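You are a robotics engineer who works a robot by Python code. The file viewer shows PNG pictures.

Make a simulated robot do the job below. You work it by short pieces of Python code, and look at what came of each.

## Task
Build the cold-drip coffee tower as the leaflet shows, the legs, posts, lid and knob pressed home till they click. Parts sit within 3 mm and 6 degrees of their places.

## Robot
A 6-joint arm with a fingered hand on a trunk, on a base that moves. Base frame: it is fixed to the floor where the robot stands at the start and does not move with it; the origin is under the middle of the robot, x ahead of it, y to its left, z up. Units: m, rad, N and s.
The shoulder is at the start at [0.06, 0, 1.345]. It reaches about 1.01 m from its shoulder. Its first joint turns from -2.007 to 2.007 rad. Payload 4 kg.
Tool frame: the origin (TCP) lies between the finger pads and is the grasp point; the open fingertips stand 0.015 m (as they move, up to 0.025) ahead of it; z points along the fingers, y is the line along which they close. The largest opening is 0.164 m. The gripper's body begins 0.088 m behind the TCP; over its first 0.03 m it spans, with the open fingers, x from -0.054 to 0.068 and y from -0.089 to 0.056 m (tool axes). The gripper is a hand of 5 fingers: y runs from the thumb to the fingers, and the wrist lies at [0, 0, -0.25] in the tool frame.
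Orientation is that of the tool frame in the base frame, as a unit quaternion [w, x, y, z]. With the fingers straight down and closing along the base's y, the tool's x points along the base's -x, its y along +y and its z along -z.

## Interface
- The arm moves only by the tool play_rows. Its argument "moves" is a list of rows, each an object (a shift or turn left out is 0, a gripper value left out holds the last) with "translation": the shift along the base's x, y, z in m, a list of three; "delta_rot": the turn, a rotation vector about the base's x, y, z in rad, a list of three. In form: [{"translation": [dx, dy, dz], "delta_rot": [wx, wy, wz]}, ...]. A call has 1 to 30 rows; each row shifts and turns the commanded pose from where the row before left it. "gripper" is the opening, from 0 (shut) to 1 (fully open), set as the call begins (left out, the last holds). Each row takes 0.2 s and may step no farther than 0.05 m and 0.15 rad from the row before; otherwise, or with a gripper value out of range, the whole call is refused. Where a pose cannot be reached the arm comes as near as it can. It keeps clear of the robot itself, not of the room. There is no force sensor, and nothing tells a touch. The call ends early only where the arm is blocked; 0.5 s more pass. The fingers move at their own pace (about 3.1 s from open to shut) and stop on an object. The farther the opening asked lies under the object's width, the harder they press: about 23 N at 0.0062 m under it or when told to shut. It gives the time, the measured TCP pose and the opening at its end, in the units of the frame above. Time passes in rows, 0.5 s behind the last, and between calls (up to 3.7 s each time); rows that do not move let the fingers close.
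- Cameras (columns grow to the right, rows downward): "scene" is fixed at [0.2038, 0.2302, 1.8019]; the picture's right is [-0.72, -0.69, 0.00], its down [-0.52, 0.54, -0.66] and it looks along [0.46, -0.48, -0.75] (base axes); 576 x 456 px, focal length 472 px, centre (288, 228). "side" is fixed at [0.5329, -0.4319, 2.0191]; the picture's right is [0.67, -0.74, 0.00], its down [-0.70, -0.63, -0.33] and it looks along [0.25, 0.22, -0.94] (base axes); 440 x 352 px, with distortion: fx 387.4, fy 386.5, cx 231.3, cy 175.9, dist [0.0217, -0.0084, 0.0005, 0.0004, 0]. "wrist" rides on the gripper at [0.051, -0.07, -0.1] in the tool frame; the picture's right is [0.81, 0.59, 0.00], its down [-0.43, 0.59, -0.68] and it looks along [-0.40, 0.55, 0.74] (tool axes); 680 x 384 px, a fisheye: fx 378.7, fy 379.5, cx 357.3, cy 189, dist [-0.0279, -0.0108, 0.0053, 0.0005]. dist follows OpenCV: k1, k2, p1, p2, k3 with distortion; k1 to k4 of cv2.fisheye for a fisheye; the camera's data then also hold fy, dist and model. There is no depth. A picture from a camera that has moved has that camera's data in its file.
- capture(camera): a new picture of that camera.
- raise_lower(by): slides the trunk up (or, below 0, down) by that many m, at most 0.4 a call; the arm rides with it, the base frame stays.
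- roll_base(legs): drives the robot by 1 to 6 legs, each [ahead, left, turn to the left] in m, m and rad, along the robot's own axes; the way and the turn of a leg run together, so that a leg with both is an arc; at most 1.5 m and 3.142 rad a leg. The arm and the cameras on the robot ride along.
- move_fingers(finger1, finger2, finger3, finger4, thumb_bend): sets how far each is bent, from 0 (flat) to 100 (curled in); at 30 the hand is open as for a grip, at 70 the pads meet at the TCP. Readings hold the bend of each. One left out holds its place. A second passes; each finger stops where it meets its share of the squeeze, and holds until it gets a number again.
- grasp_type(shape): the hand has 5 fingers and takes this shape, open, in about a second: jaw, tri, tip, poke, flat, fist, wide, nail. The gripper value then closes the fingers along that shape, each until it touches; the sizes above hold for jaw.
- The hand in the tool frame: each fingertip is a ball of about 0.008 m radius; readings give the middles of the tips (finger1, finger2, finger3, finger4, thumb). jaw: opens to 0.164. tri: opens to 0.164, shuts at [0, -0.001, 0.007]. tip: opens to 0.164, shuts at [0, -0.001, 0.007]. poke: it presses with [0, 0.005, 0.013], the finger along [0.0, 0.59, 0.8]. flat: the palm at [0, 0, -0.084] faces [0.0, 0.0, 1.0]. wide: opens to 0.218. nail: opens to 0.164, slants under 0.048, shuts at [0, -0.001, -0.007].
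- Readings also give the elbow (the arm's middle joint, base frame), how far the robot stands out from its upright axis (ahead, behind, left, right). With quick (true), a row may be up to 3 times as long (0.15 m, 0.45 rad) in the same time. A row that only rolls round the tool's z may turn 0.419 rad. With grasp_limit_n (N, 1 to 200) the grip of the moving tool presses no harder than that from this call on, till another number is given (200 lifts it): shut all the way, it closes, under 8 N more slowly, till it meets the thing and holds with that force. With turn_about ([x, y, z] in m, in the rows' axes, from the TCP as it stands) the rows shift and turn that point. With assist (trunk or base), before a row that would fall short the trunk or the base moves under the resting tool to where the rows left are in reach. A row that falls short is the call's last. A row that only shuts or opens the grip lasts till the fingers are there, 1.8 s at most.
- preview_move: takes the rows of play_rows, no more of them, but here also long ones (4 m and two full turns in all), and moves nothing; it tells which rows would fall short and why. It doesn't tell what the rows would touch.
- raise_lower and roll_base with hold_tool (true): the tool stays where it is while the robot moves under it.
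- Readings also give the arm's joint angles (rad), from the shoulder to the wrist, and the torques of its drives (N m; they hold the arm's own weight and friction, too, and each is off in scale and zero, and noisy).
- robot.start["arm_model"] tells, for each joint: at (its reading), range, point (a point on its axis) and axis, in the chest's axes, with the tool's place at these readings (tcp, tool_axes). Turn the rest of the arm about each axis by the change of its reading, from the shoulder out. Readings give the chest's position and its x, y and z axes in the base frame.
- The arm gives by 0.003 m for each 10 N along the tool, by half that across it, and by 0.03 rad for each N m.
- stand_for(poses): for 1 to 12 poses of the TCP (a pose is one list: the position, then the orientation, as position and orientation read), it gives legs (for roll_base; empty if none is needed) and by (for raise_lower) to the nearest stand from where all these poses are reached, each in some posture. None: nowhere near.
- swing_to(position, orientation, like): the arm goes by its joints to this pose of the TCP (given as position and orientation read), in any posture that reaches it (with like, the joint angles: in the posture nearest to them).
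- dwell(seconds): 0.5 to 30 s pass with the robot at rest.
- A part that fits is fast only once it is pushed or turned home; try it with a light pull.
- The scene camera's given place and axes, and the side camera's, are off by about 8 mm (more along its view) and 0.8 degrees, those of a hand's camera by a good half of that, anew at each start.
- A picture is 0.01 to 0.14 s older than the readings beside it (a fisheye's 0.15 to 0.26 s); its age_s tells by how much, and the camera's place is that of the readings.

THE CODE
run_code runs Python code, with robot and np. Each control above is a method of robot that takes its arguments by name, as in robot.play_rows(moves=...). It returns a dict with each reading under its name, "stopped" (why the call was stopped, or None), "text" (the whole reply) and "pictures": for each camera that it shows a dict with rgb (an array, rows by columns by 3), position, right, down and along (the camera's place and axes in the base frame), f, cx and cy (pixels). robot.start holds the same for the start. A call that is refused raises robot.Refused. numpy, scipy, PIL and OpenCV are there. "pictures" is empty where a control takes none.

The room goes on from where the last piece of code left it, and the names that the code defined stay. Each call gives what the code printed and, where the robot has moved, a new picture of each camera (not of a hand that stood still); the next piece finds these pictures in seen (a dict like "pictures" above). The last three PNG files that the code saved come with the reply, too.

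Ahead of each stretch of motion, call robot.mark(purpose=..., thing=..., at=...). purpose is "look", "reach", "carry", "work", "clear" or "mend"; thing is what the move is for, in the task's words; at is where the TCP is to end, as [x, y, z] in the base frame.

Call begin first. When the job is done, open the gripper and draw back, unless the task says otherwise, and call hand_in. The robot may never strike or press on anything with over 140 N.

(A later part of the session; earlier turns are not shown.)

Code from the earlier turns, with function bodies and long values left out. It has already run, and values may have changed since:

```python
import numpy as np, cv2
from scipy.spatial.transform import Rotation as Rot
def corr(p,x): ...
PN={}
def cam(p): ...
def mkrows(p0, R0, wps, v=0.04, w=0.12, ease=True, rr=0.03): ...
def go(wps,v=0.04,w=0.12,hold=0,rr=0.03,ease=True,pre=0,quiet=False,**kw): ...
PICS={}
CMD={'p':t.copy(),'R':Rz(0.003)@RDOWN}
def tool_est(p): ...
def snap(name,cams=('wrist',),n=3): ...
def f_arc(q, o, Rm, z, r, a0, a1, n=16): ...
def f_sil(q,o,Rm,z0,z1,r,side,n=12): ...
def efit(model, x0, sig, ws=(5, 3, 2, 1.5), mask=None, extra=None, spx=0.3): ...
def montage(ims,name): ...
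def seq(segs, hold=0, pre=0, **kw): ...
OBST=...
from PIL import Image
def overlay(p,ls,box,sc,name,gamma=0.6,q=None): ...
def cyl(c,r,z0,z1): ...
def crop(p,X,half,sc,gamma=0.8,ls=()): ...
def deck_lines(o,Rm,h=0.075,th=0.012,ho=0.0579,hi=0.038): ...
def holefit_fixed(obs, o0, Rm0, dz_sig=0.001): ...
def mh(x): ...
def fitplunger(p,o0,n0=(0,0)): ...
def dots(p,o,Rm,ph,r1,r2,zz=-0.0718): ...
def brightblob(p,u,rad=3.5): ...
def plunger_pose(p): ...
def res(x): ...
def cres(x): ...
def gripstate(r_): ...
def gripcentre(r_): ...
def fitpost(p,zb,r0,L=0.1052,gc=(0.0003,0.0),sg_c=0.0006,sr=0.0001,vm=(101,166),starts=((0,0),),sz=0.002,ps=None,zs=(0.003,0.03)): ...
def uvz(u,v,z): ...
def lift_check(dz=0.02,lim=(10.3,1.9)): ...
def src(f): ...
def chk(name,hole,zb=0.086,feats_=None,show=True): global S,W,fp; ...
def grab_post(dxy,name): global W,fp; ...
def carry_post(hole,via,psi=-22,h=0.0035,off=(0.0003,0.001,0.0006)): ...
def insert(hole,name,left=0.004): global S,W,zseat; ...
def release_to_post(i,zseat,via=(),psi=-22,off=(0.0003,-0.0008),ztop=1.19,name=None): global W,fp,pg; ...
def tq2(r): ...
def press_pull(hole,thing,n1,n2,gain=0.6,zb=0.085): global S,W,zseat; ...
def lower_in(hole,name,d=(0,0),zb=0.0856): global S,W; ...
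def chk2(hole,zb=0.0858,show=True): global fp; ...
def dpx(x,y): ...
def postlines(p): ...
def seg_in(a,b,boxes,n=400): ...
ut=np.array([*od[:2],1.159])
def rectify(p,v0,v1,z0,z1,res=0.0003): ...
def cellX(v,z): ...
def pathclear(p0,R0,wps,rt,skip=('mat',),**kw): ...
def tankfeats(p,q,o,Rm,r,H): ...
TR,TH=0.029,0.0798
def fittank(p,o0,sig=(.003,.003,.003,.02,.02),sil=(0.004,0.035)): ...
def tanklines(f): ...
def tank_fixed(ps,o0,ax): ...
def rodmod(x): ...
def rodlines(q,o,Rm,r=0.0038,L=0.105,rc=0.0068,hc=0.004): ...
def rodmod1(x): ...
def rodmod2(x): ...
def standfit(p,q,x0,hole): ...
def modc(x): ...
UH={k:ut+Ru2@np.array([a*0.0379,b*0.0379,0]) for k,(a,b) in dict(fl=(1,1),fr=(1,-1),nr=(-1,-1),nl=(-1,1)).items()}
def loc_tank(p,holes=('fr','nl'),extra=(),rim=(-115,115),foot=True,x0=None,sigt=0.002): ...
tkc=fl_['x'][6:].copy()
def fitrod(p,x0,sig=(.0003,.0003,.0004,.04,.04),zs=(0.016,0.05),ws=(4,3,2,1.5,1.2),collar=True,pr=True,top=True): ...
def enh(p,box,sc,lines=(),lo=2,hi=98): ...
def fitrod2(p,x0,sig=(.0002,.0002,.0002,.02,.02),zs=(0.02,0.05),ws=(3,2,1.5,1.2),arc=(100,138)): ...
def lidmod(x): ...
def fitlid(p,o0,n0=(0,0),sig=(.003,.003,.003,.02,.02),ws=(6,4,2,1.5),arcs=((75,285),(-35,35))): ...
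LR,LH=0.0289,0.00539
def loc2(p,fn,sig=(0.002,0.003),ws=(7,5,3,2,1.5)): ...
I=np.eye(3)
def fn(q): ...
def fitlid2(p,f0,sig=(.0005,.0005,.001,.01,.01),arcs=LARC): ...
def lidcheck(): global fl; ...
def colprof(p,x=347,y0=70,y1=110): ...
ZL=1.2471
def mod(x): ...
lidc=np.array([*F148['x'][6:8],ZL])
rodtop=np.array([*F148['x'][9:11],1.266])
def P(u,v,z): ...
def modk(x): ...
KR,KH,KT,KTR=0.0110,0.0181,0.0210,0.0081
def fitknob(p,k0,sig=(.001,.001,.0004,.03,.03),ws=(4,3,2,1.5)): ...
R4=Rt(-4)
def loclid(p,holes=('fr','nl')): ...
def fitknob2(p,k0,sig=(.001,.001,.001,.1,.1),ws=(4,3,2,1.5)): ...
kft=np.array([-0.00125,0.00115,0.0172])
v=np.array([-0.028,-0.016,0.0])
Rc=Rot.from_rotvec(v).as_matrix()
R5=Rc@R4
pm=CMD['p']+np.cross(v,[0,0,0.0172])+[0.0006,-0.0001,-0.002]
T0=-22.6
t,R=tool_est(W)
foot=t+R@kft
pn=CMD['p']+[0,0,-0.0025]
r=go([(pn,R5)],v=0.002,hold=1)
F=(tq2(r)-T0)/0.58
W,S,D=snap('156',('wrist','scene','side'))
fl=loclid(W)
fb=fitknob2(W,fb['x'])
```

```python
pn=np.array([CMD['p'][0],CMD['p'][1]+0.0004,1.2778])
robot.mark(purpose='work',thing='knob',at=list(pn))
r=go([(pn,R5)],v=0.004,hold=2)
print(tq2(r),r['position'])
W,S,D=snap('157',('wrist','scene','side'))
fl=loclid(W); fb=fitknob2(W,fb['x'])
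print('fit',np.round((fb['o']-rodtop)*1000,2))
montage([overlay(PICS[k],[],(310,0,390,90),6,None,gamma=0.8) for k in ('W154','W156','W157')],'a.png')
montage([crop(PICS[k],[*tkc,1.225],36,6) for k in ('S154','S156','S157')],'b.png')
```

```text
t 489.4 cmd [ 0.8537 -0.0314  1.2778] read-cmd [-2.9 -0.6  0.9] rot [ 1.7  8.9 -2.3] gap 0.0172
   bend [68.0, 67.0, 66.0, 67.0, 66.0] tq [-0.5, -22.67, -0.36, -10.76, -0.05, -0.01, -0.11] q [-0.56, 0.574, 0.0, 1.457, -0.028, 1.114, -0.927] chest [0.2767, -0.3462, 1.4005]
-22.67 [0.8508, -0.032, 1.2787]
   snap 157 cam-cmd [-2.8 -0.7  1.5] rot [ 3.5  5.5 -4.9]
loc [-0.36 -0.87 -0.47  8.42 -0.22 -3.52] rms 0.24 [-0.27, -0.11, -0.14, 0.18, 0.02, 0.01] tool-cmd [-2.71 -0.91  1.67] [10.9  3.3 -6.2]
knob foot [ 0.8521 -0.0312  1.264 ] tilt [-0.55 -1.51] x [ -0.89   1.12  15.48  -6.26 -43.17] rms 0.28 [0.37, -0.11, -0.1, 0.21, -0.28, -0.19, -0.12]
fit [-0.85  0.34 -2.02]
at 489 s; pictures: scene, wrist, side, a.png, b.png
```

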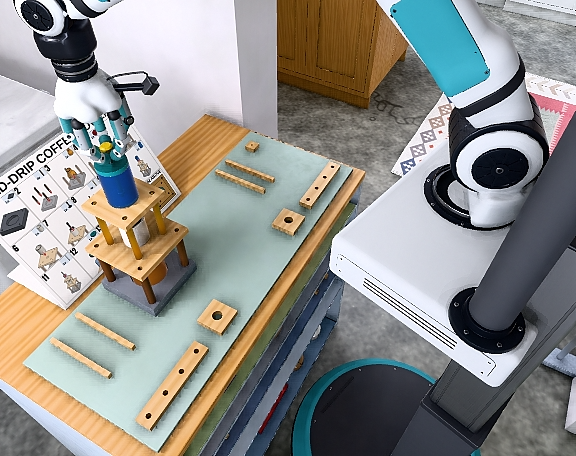

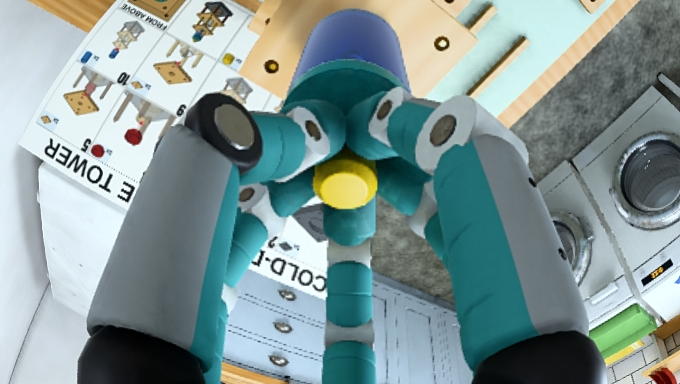

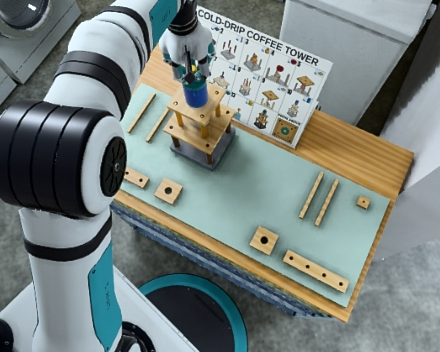

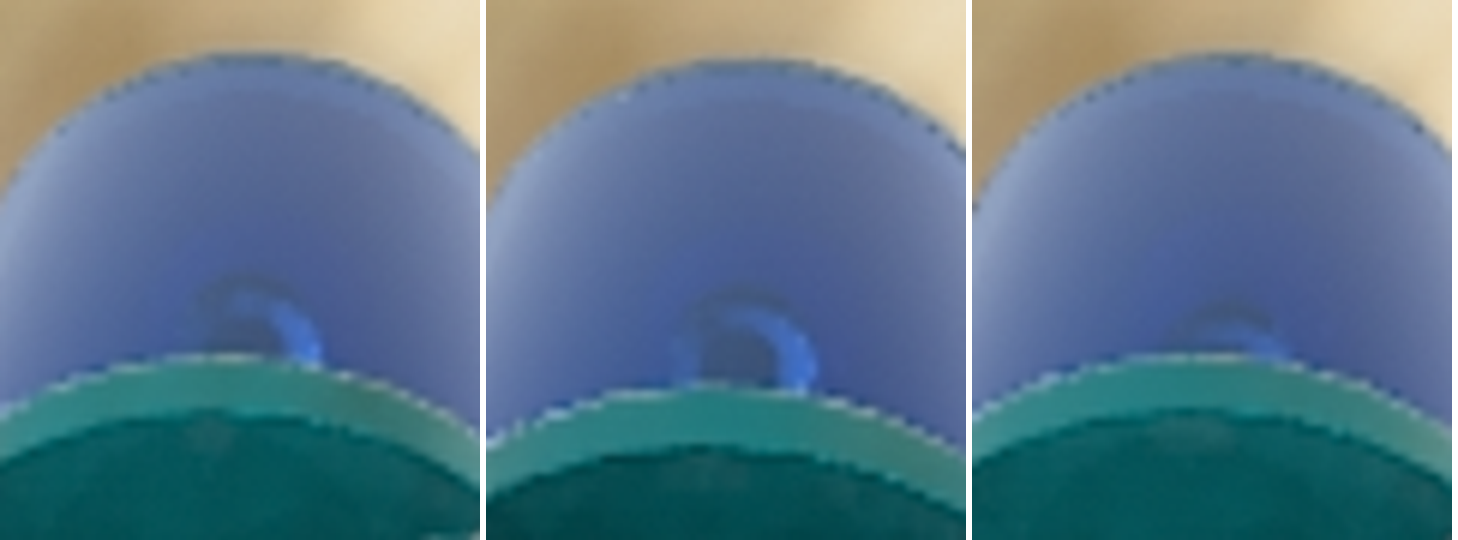

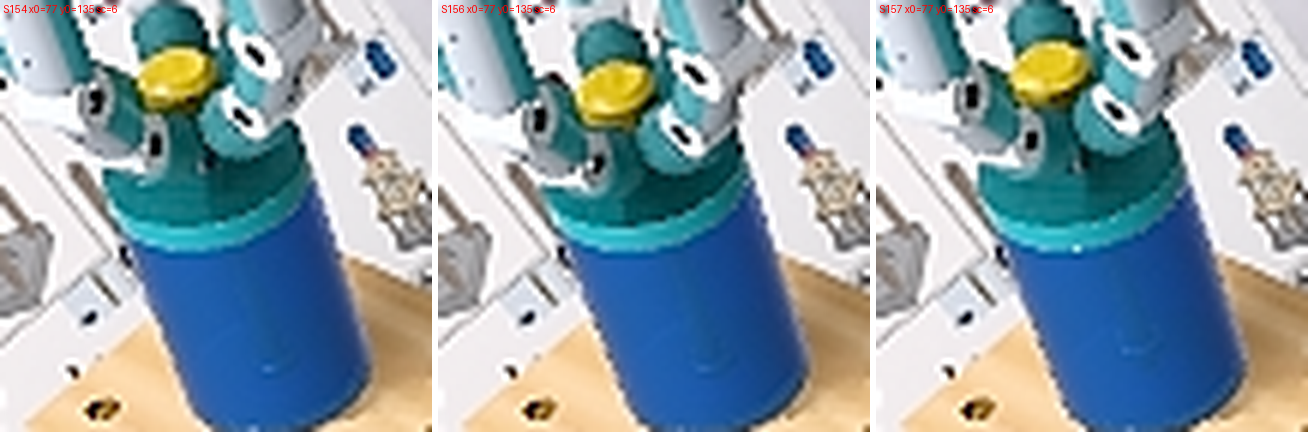

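```python
pn=np.array([CMD['p'][0]+0.0003,CMD['p'][1]+0.0004,1.2698])
robot.mark(purpose='work',thing='knob',at=list(pn))
r=go([(pn,R5)],v=0.003,hold=1)
print((tq2(r)-T0)/0.58,r['position'])
W,S,D=snap('158',('wrist','scene','side'))
fl=loclid(W); fb=fitknob2(W,fb['x'])
print('fit',np.round((fb['o']-rodtop)*1000,2),'vs deck',np.round((fb['o'][:2]-ut[:2])*1000,2))
if fb['o'][2]<1.2582:
    pu=np.array([pn[0],pn[1],1.318])
    robot.mark(purpose='clear',thing='knob',at=list(pu))
    r=go([(pu,R5)],v=0.015,pre=3,hold=2,gripper=0.32)
    W,S,D=snap('159',('wrist','scene','side'))
montage([overlay(PICS[k],[],(310,0,390,90),6,None,gamma=0.8) for k in ('W156','W158')],'a.png')
```

```text
t 490.9 cmd [ 0.854  -0.031   1.2698] read-cmd [-2.3 -0.3  1. ] rot [ 1.7  6.9 -2.3] gap 0.0169
   bend [68.0, 67.0, 66.0, 67.0, 66.0] tq [-0.83, -20.84, -0.66, -9.39, -0.07, 0.05, -0.09] q [-0.56, 0.585, 0.0, 1.461, -0.028, 1.1, -0.925] chest [0.2764, -0.3463, 1.4005]
3.0344827586206926 [0.8517, -0.0313, 1.2708]
   snap 158 cam-cmd [-2.9 -0.2  2.8] rot [ 3.8  4.9 -2.4]
loc [-0.12 -1.59 -0.17  9.91  0.7  -5.2 ] rms 0.18 [-0.12, -0.06, -0.06, 0.06, -0.08, 0.01] tool-cmd [-2.68 -0.61  1.81] [12.5  1.6 -6.5]
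knob foot [ 0.8523 -0.0306  1.2564] tilt [-0.07 -1.18] x [ -0.86   1.05  15.17 -15.77 -35.19] rms 0.23 [0.25, -0.01, 0.02, 0.08, -0.26, -0.14, -0.2]
fit [-0.61  0.94 -9.56] vs deck [ 0.35 -0.99]
t 494.4 cmd [ 0.854 -0.031  1.318] read-cmd [-1.2 -0.6  1.1] rot [ 1.7  6.9 -2.3] gap 0.0696
   bend [53.0, 53.0, 53.0, 53.0, 53.0] tq [-0.93, -21.99, -0.14, -10.64, -0.06, 0.11, -0.06] q [-0.559, 0.539, 0.0, 1.408, -0.028, 1.196, -0.929] chest [0.2767, -0.3462, 1.4005]
   snap 159 cam-cmd [-2.  -1.2  1.6] rot [ 5.4  4.8 -2. ]
at 494 s; pictures: scene, wrist, side, a.png
```

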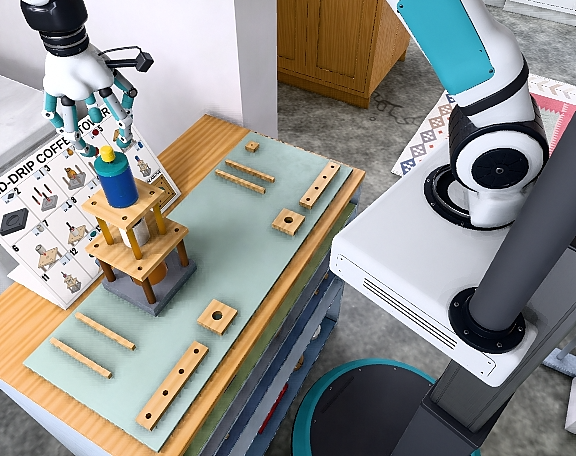

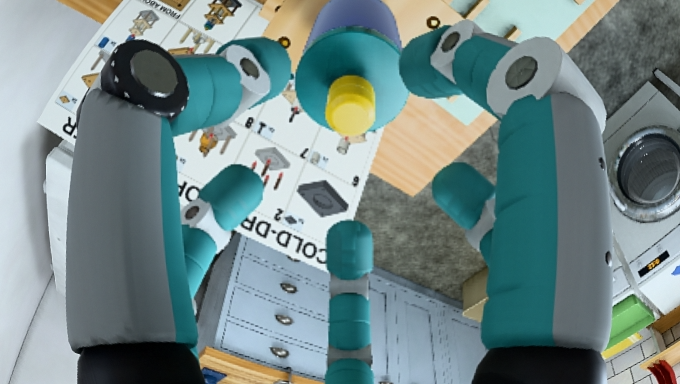

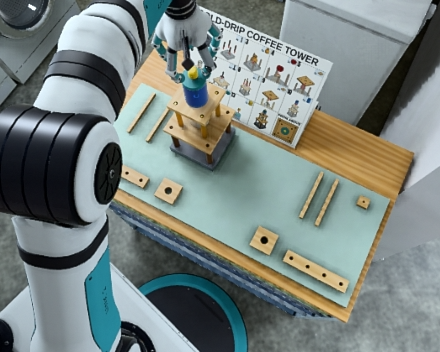

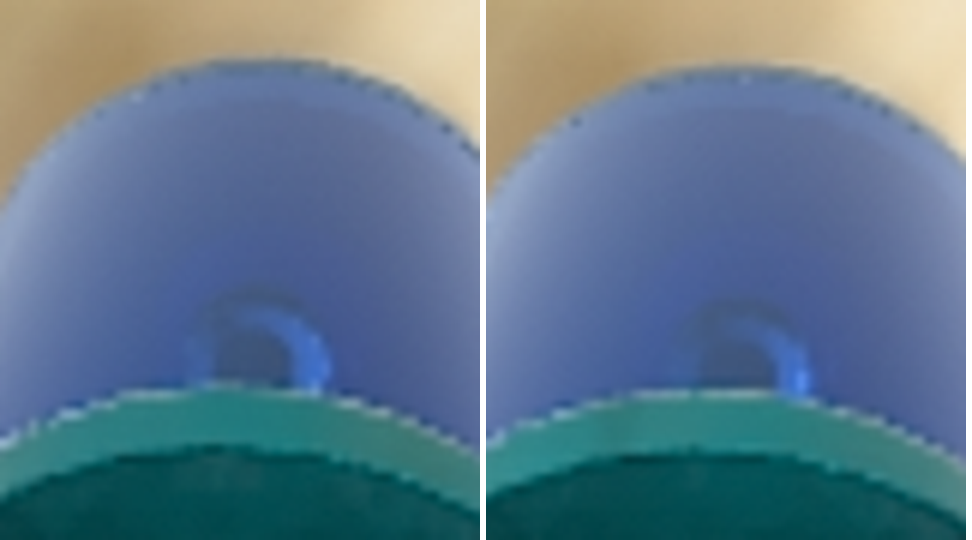

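```python
q0=cam(W); q=q0
def mod(x):
    q=corr(q0,x[:6]); o=np.array([x[6],x[7],1.159]); ol=np.array([x[6],x[7],ZL]); ok=x[8:11]
    F=[f_arc(q,UH['nl'],I,0,0.0049,-120,120,14),f_arc(q,UH['fr'],I,0,0.0049,-110,0,10)]
    F+=[f_sil(q,o,I,0.01,0.06,TR,s,14) for s in (1,-1)]
    F+=[f_arc(q,ol,I,0,LR,-45,45,20),f_arc(q,ol,I,0,LR,80,145,20),f_arc(q,ol,I,0,LR,-145,-110,12),f_arc(q,ol,I,-0.0083,LR,-40,40,16)]
    F+=[f_arc(q,ok,I,0,KR,-70,70,16),f_arc(q,ok,I,KH,KR,90,130,8),f_arc(q,ok,I,KH,KR,-130,-90,8),f_arc(q,ok,I,KT,KTR,160,200,8)]+[f_sil(q,ok,I,0.002,0.016,KR,s,8) for s in (1,-1)]
    return [(W,q,X) for X in F]
f=efit(mod,[0]*6+[*lidc[:2],*lidc[:2],1.2568],[0.0015]*3+[0.003]*3+[0.002]*4+[0.0004],ws=(5,3,2,1.5,1.2))
PN[id(W)]=f['x'][:6]; f['ls']=[m[2] for m in mod(f['x'])]
print(np.round(f['x'][:6]*1000,2),'lid-deck',np.round((f['x'][6:8]-ut[:2])*1000,2),'knob-deck',np.round((f['x'][8:10]-ut[:2])*1000,2),f['x'][10],f['rms'],f['mean'])
overlay(W,f['ls'],(250,0,470,150),6,'a.png',gamma=0.8)
montage([crop(S,[0.852,-0.03,1.08],100,5),crop(D,[0.852,-0.03,1.08],60,6)],'b.png')
```

```text
[-0.12 -2.59  0.33 12.69  0.13 -4.41] lid-deck [ 0.93 -1.15] knob-deck [ 1.06 -1.29] 1.2567757877830588 0.18654188834101898 [-0.15, -0.21, 0.02, 0.12, -0.13, -0.17, 0.08, 0.44, -0.05, -0.41, -0.21, 0.75, 0.17, -0.16]
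at 494 s; pictures: a.png, b.png
```

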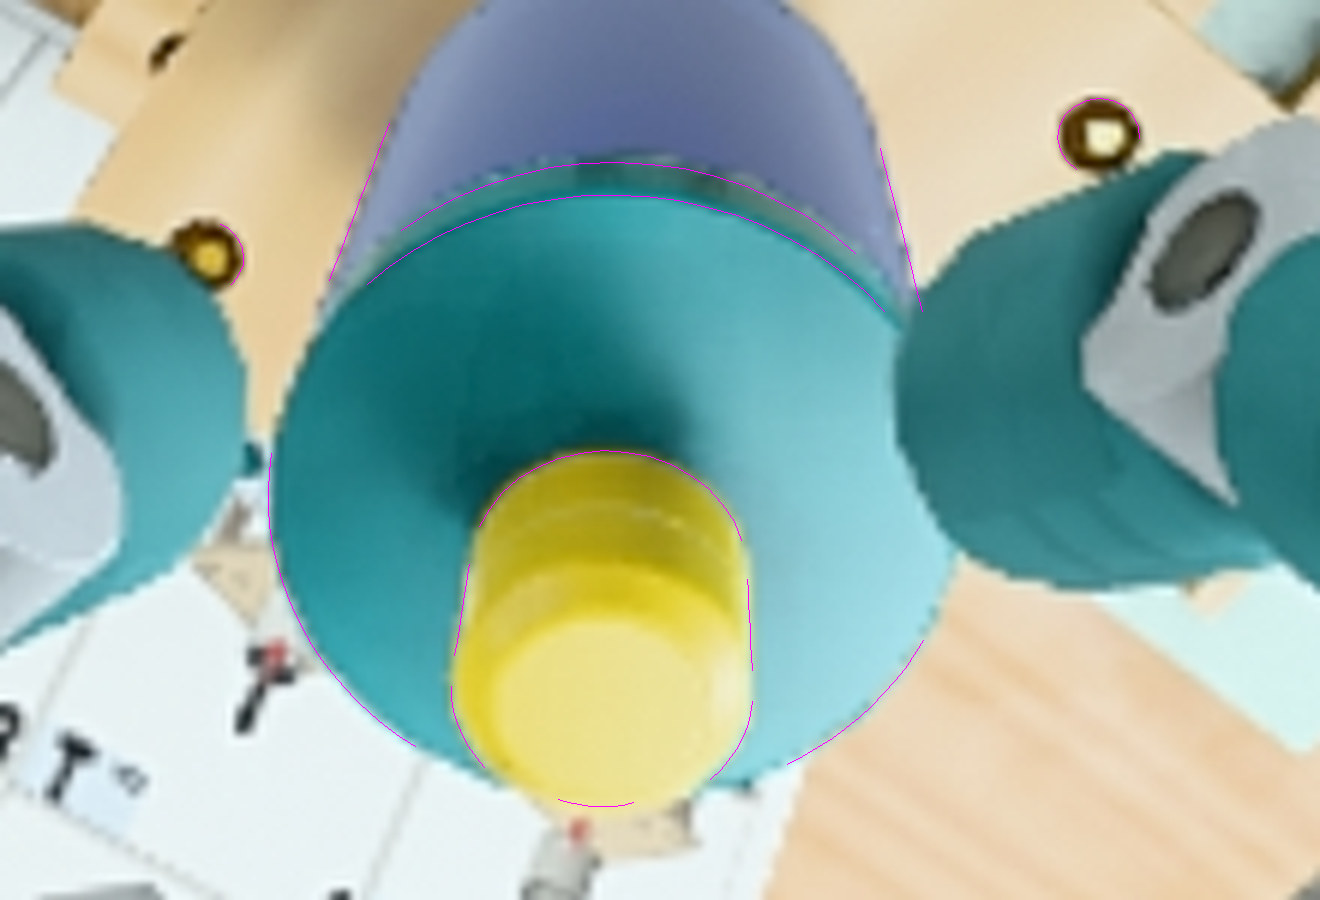

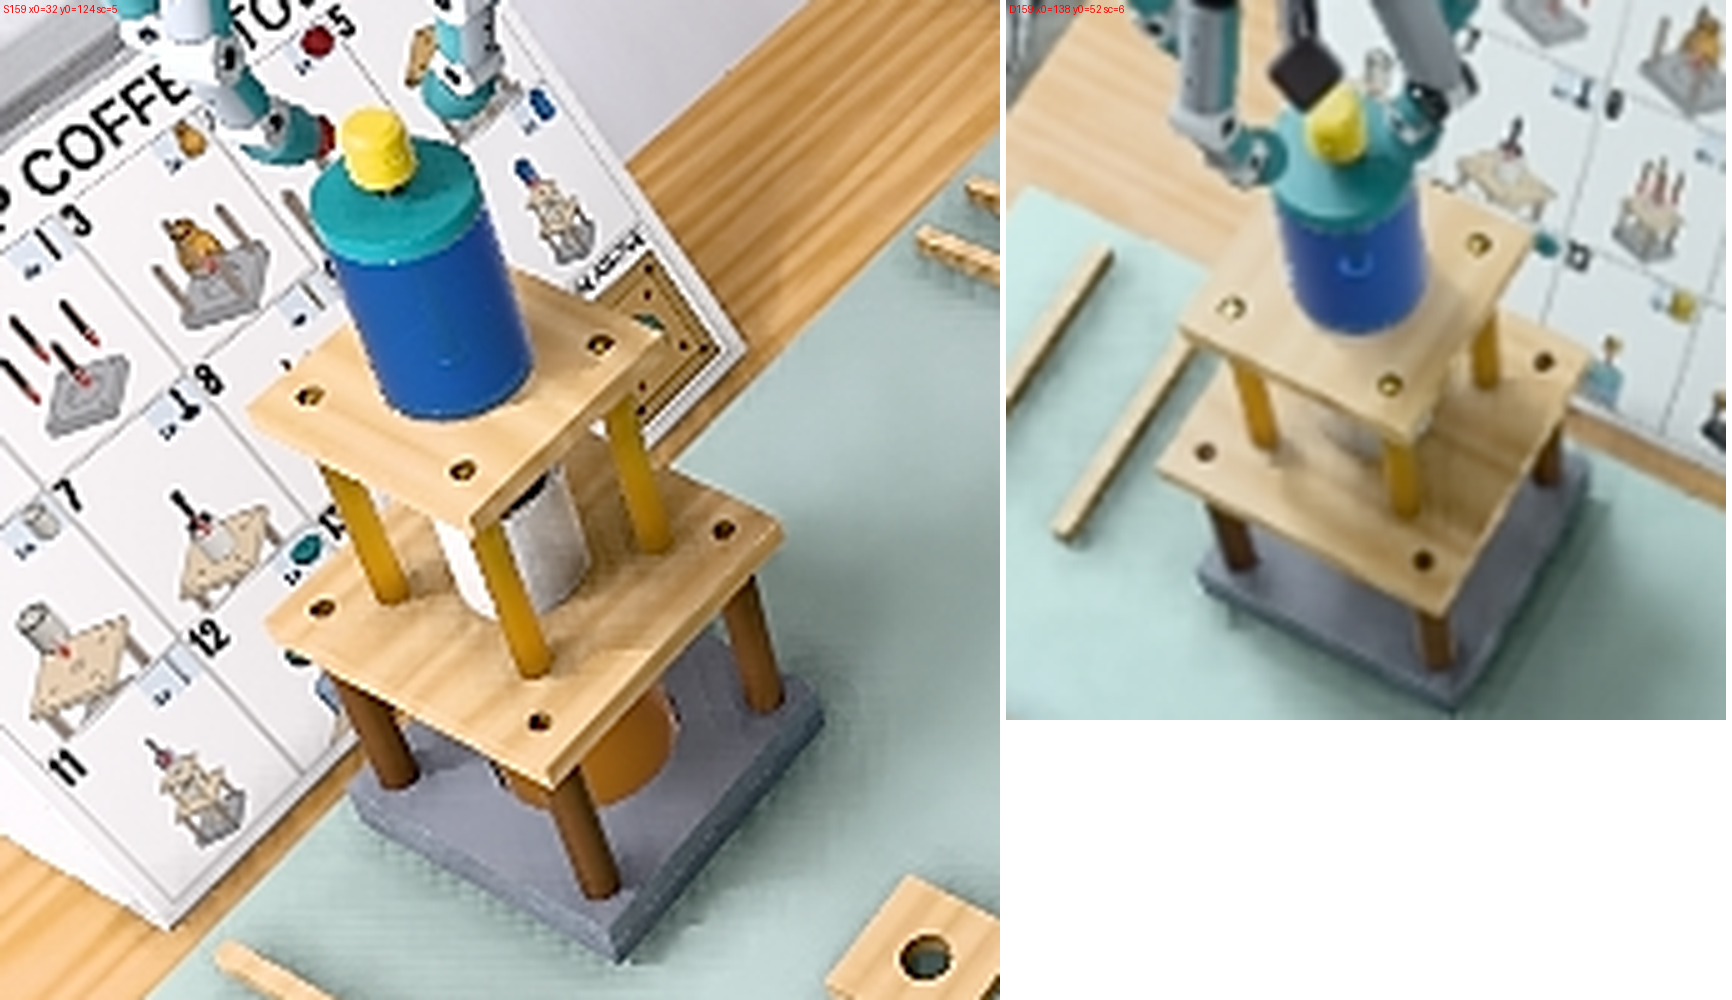

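```python
OBST['knob']=cyl(f['x'][8:10],0.011,1.2565,1.279)
pe=np.array([0.68,-0.135,1.33])
wps=[([0.83,-0.046,1.335],R4),(pe,R4)]
print(pathclear(CMD['p'],CMD['R'],wps,0.08,v=0.04,rr=0.03))
rows,_,_=mkrows(CMD['p'],CMD['R'],wps,v=0.04,rr=0.03)
pv=robot.preview_move(moves=rows)['text']; print(pv)
if 'every row is in reach' in pv:
    robot.mark(purpose='clear',thing='coffee tower',at=list(pe))
    r=go(wps,v=0.035,rr=0.03,hold=3,gripper=1.0)
    W,S,D=snap('160',('wrist','scene','side'))
    montage([crop(S,[0.852,-0.03,1.08],100,5),crop(D,[0.852,-0.03,1.08],70,6)],'b.png')
    montage([overlay(robot.start['pictures']['scene'] if False else PICS['S159'],[],(0,0,576,456),1,None,gamma=1),Image.fromarray(robot.start['pictures']['scene']['rgb'].astype('uint8'))],'a.png')
```

```text
[('knob', 59.0), ('knob', 45.7), ('knob', 41.0), ('knob', 51.2), ('knob', 74.2), ('knob', 102.9), ('lid', 116.1)]
every row is in reach
fingertips at the last pose, as now bent (base frame): [[0.636, -0.145, 1.324], [0.656, -0.099, 1.324], [0.706, -0.102, 1.323], [0.718, -0.151, 1.323], [0.675, -0.178, 1.323]]
t 496.9 cmd [ 0.68  -0.135  1.33 ] read-cmd [-2.3 -0.5  0.8] rot [-1.9  4.1 -4.2] gap 0.2176
   bend [2.0, 3.0, 4.0, 0.0, 0.0] tq [-0.94, -10.62, -0.27, -10.18, -0.05, 0.11, -0.09] q [-0.552, -0.009, 0.0, 2.115, 0.003, 1.04, -0.948] chest [0.2777, -0.3473, 1.4002]
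   snap 160 cam-cmd [-3.  -1.2  0.4] rot [-0.9  5.2 -1.6]
at 497 s; pictures: scene, wrist, side, b.png, a.png
```

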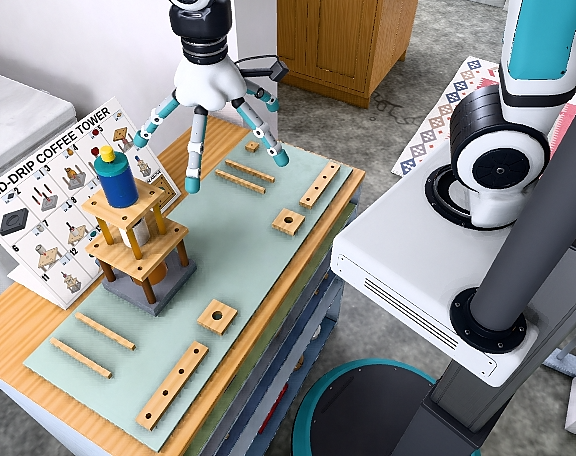

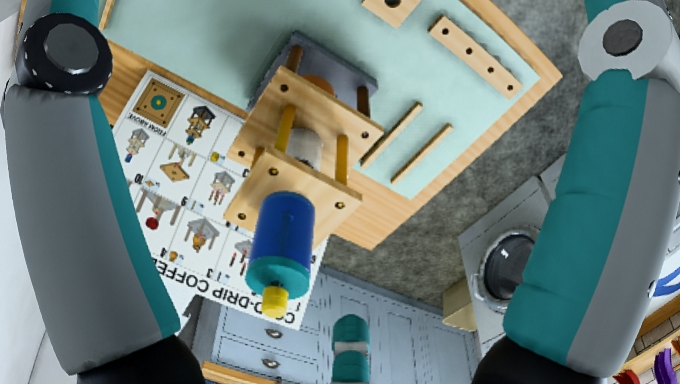

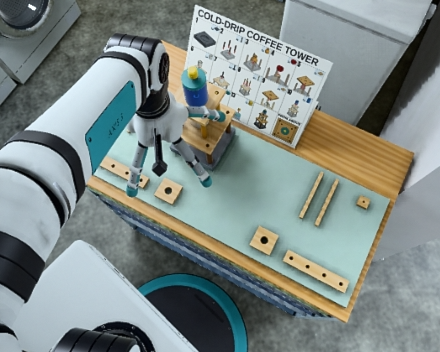

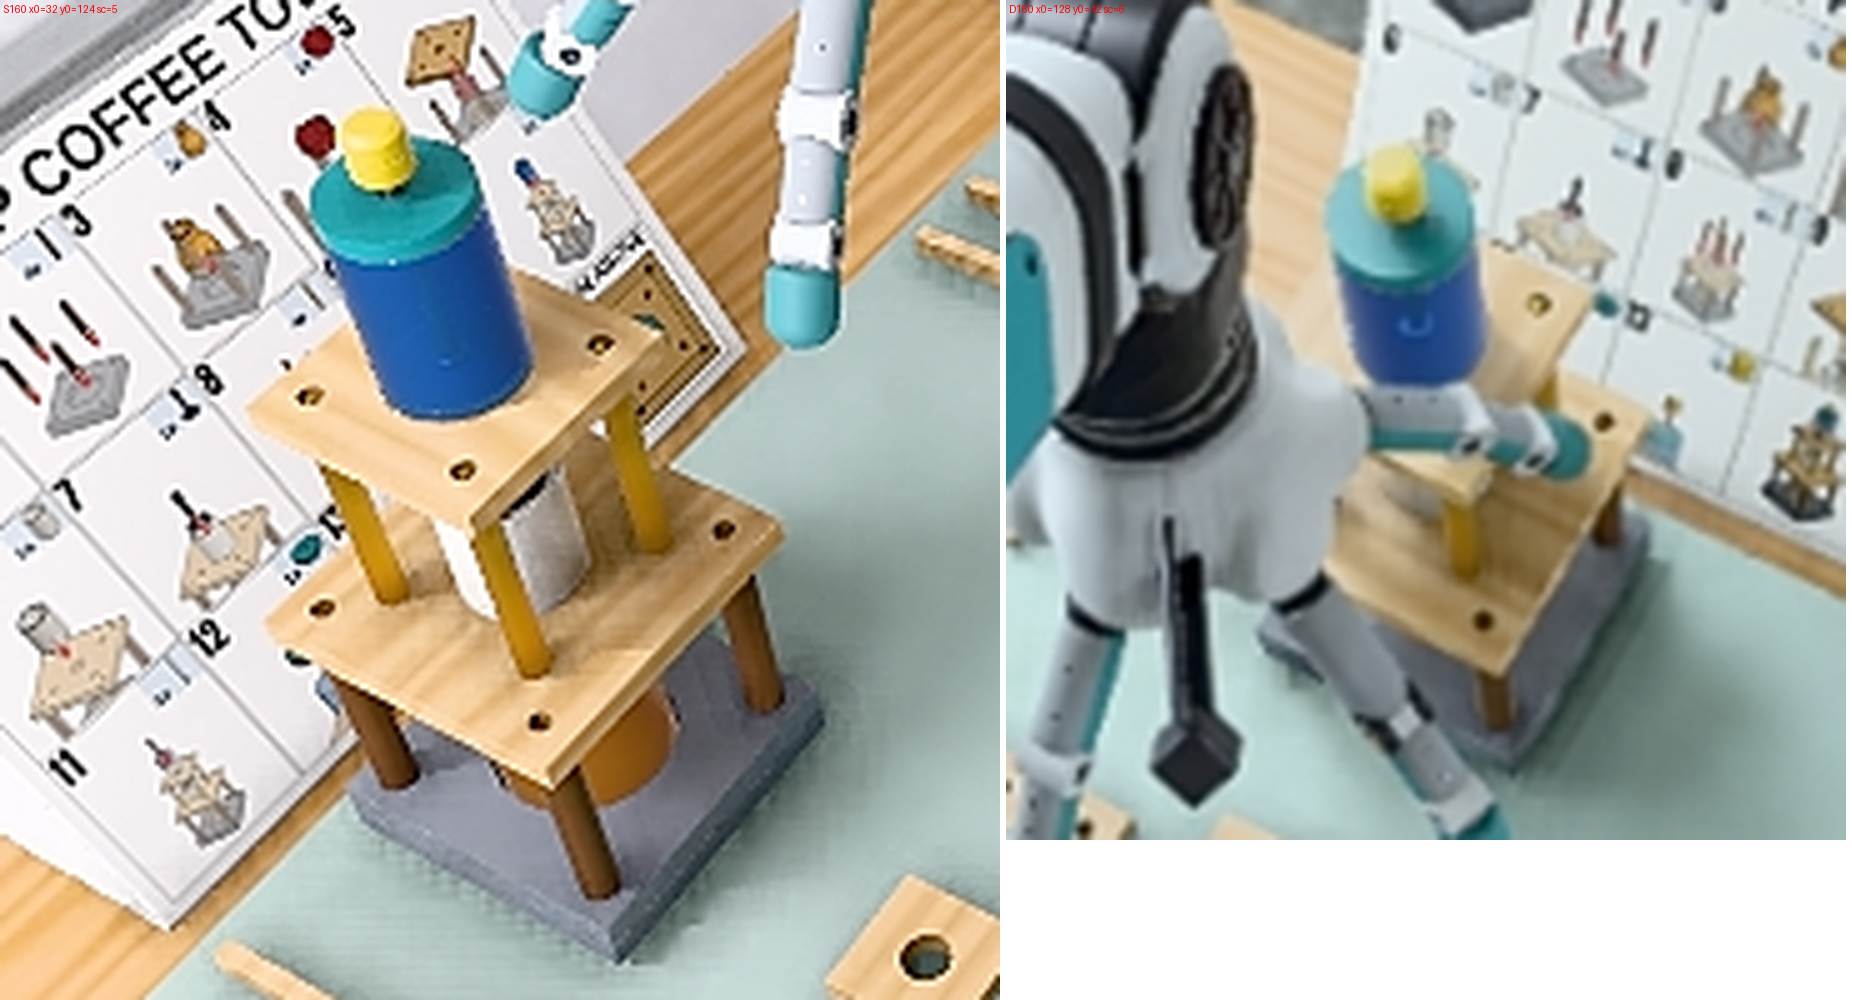

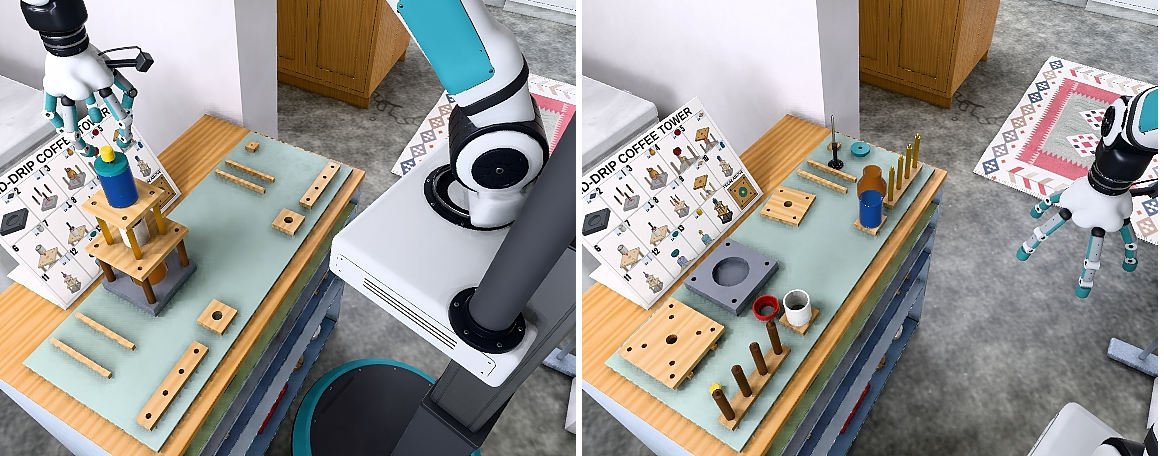

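```python
s0=robot.start['pictures']['scene']['rgb'].astype('uint8'); s1=PICS['S160']['rgb'].astype('uint8')
def cr(a,b,sc): return Image.fromarray(a[b[1]:b[3],b[0]:b[2]]).resize(((b[2]-b[0])*sc,(b[3]-b[1])*sc),Image.LANCZOS)
montage([cr(s0,(160,100,370,260),4),cr(s1,(160,100,370,260),4)],'a.png')
montage([cr(s0,(10,230,250,456),3),cr(s1,(10,230,250,456),3)],'b.png')
cr(np.rot90(PICS['W160']['rgb'].astype('uint8'),2).copy(),(280,40,580,370),4).save('c.png')
```

```text
at 497 s; pictures: a.png, b.png, c.png
```

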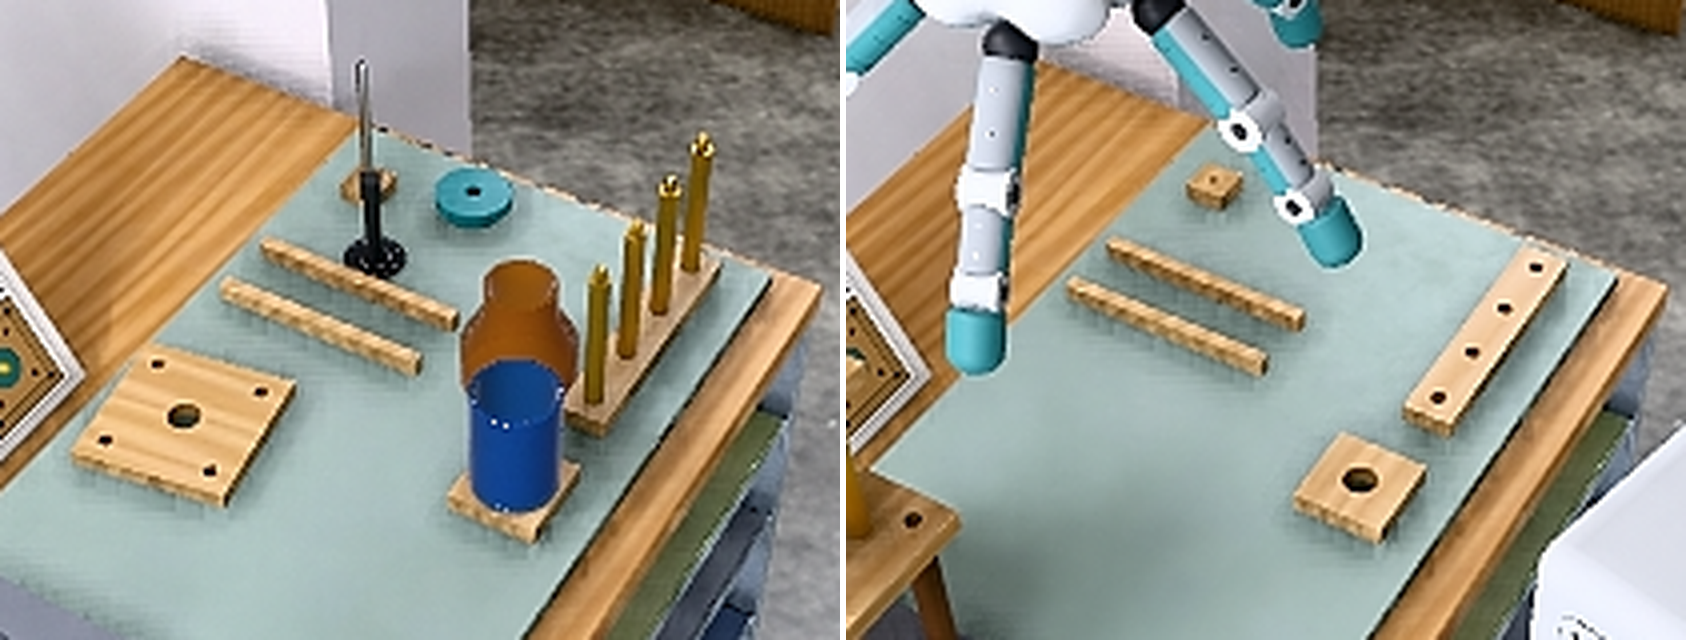

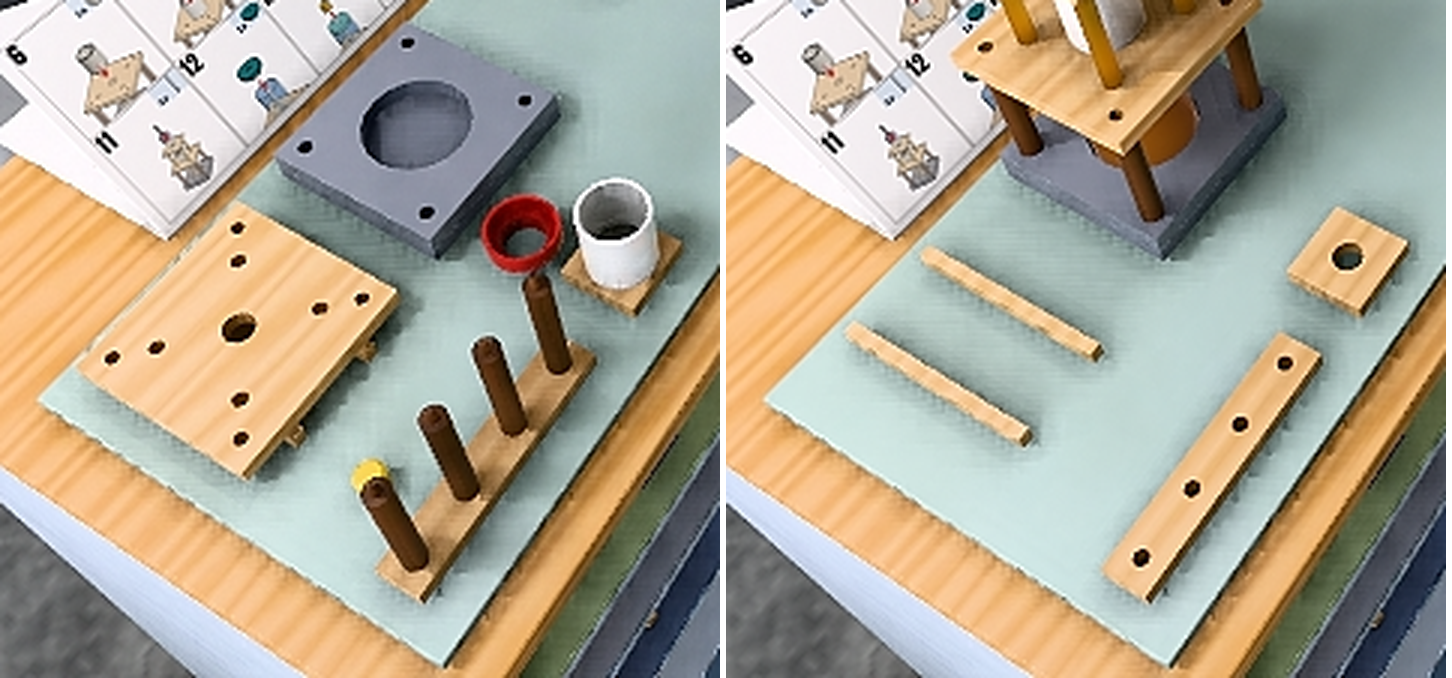

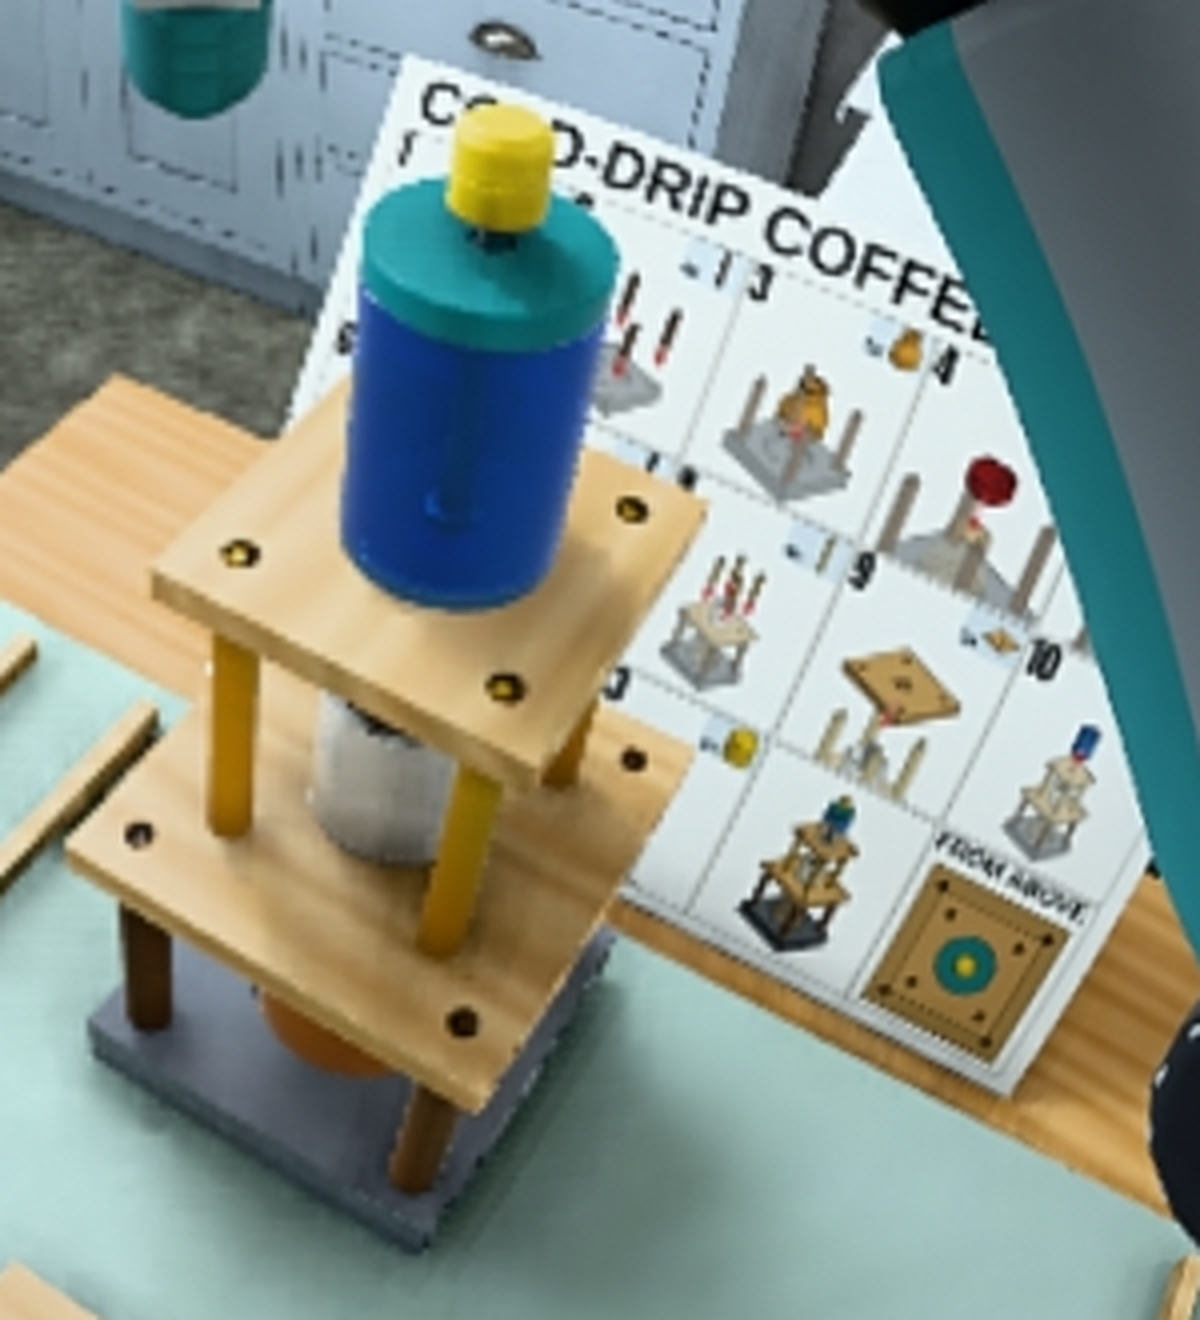

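Request:
hand_in()

```text
Handed in.
```

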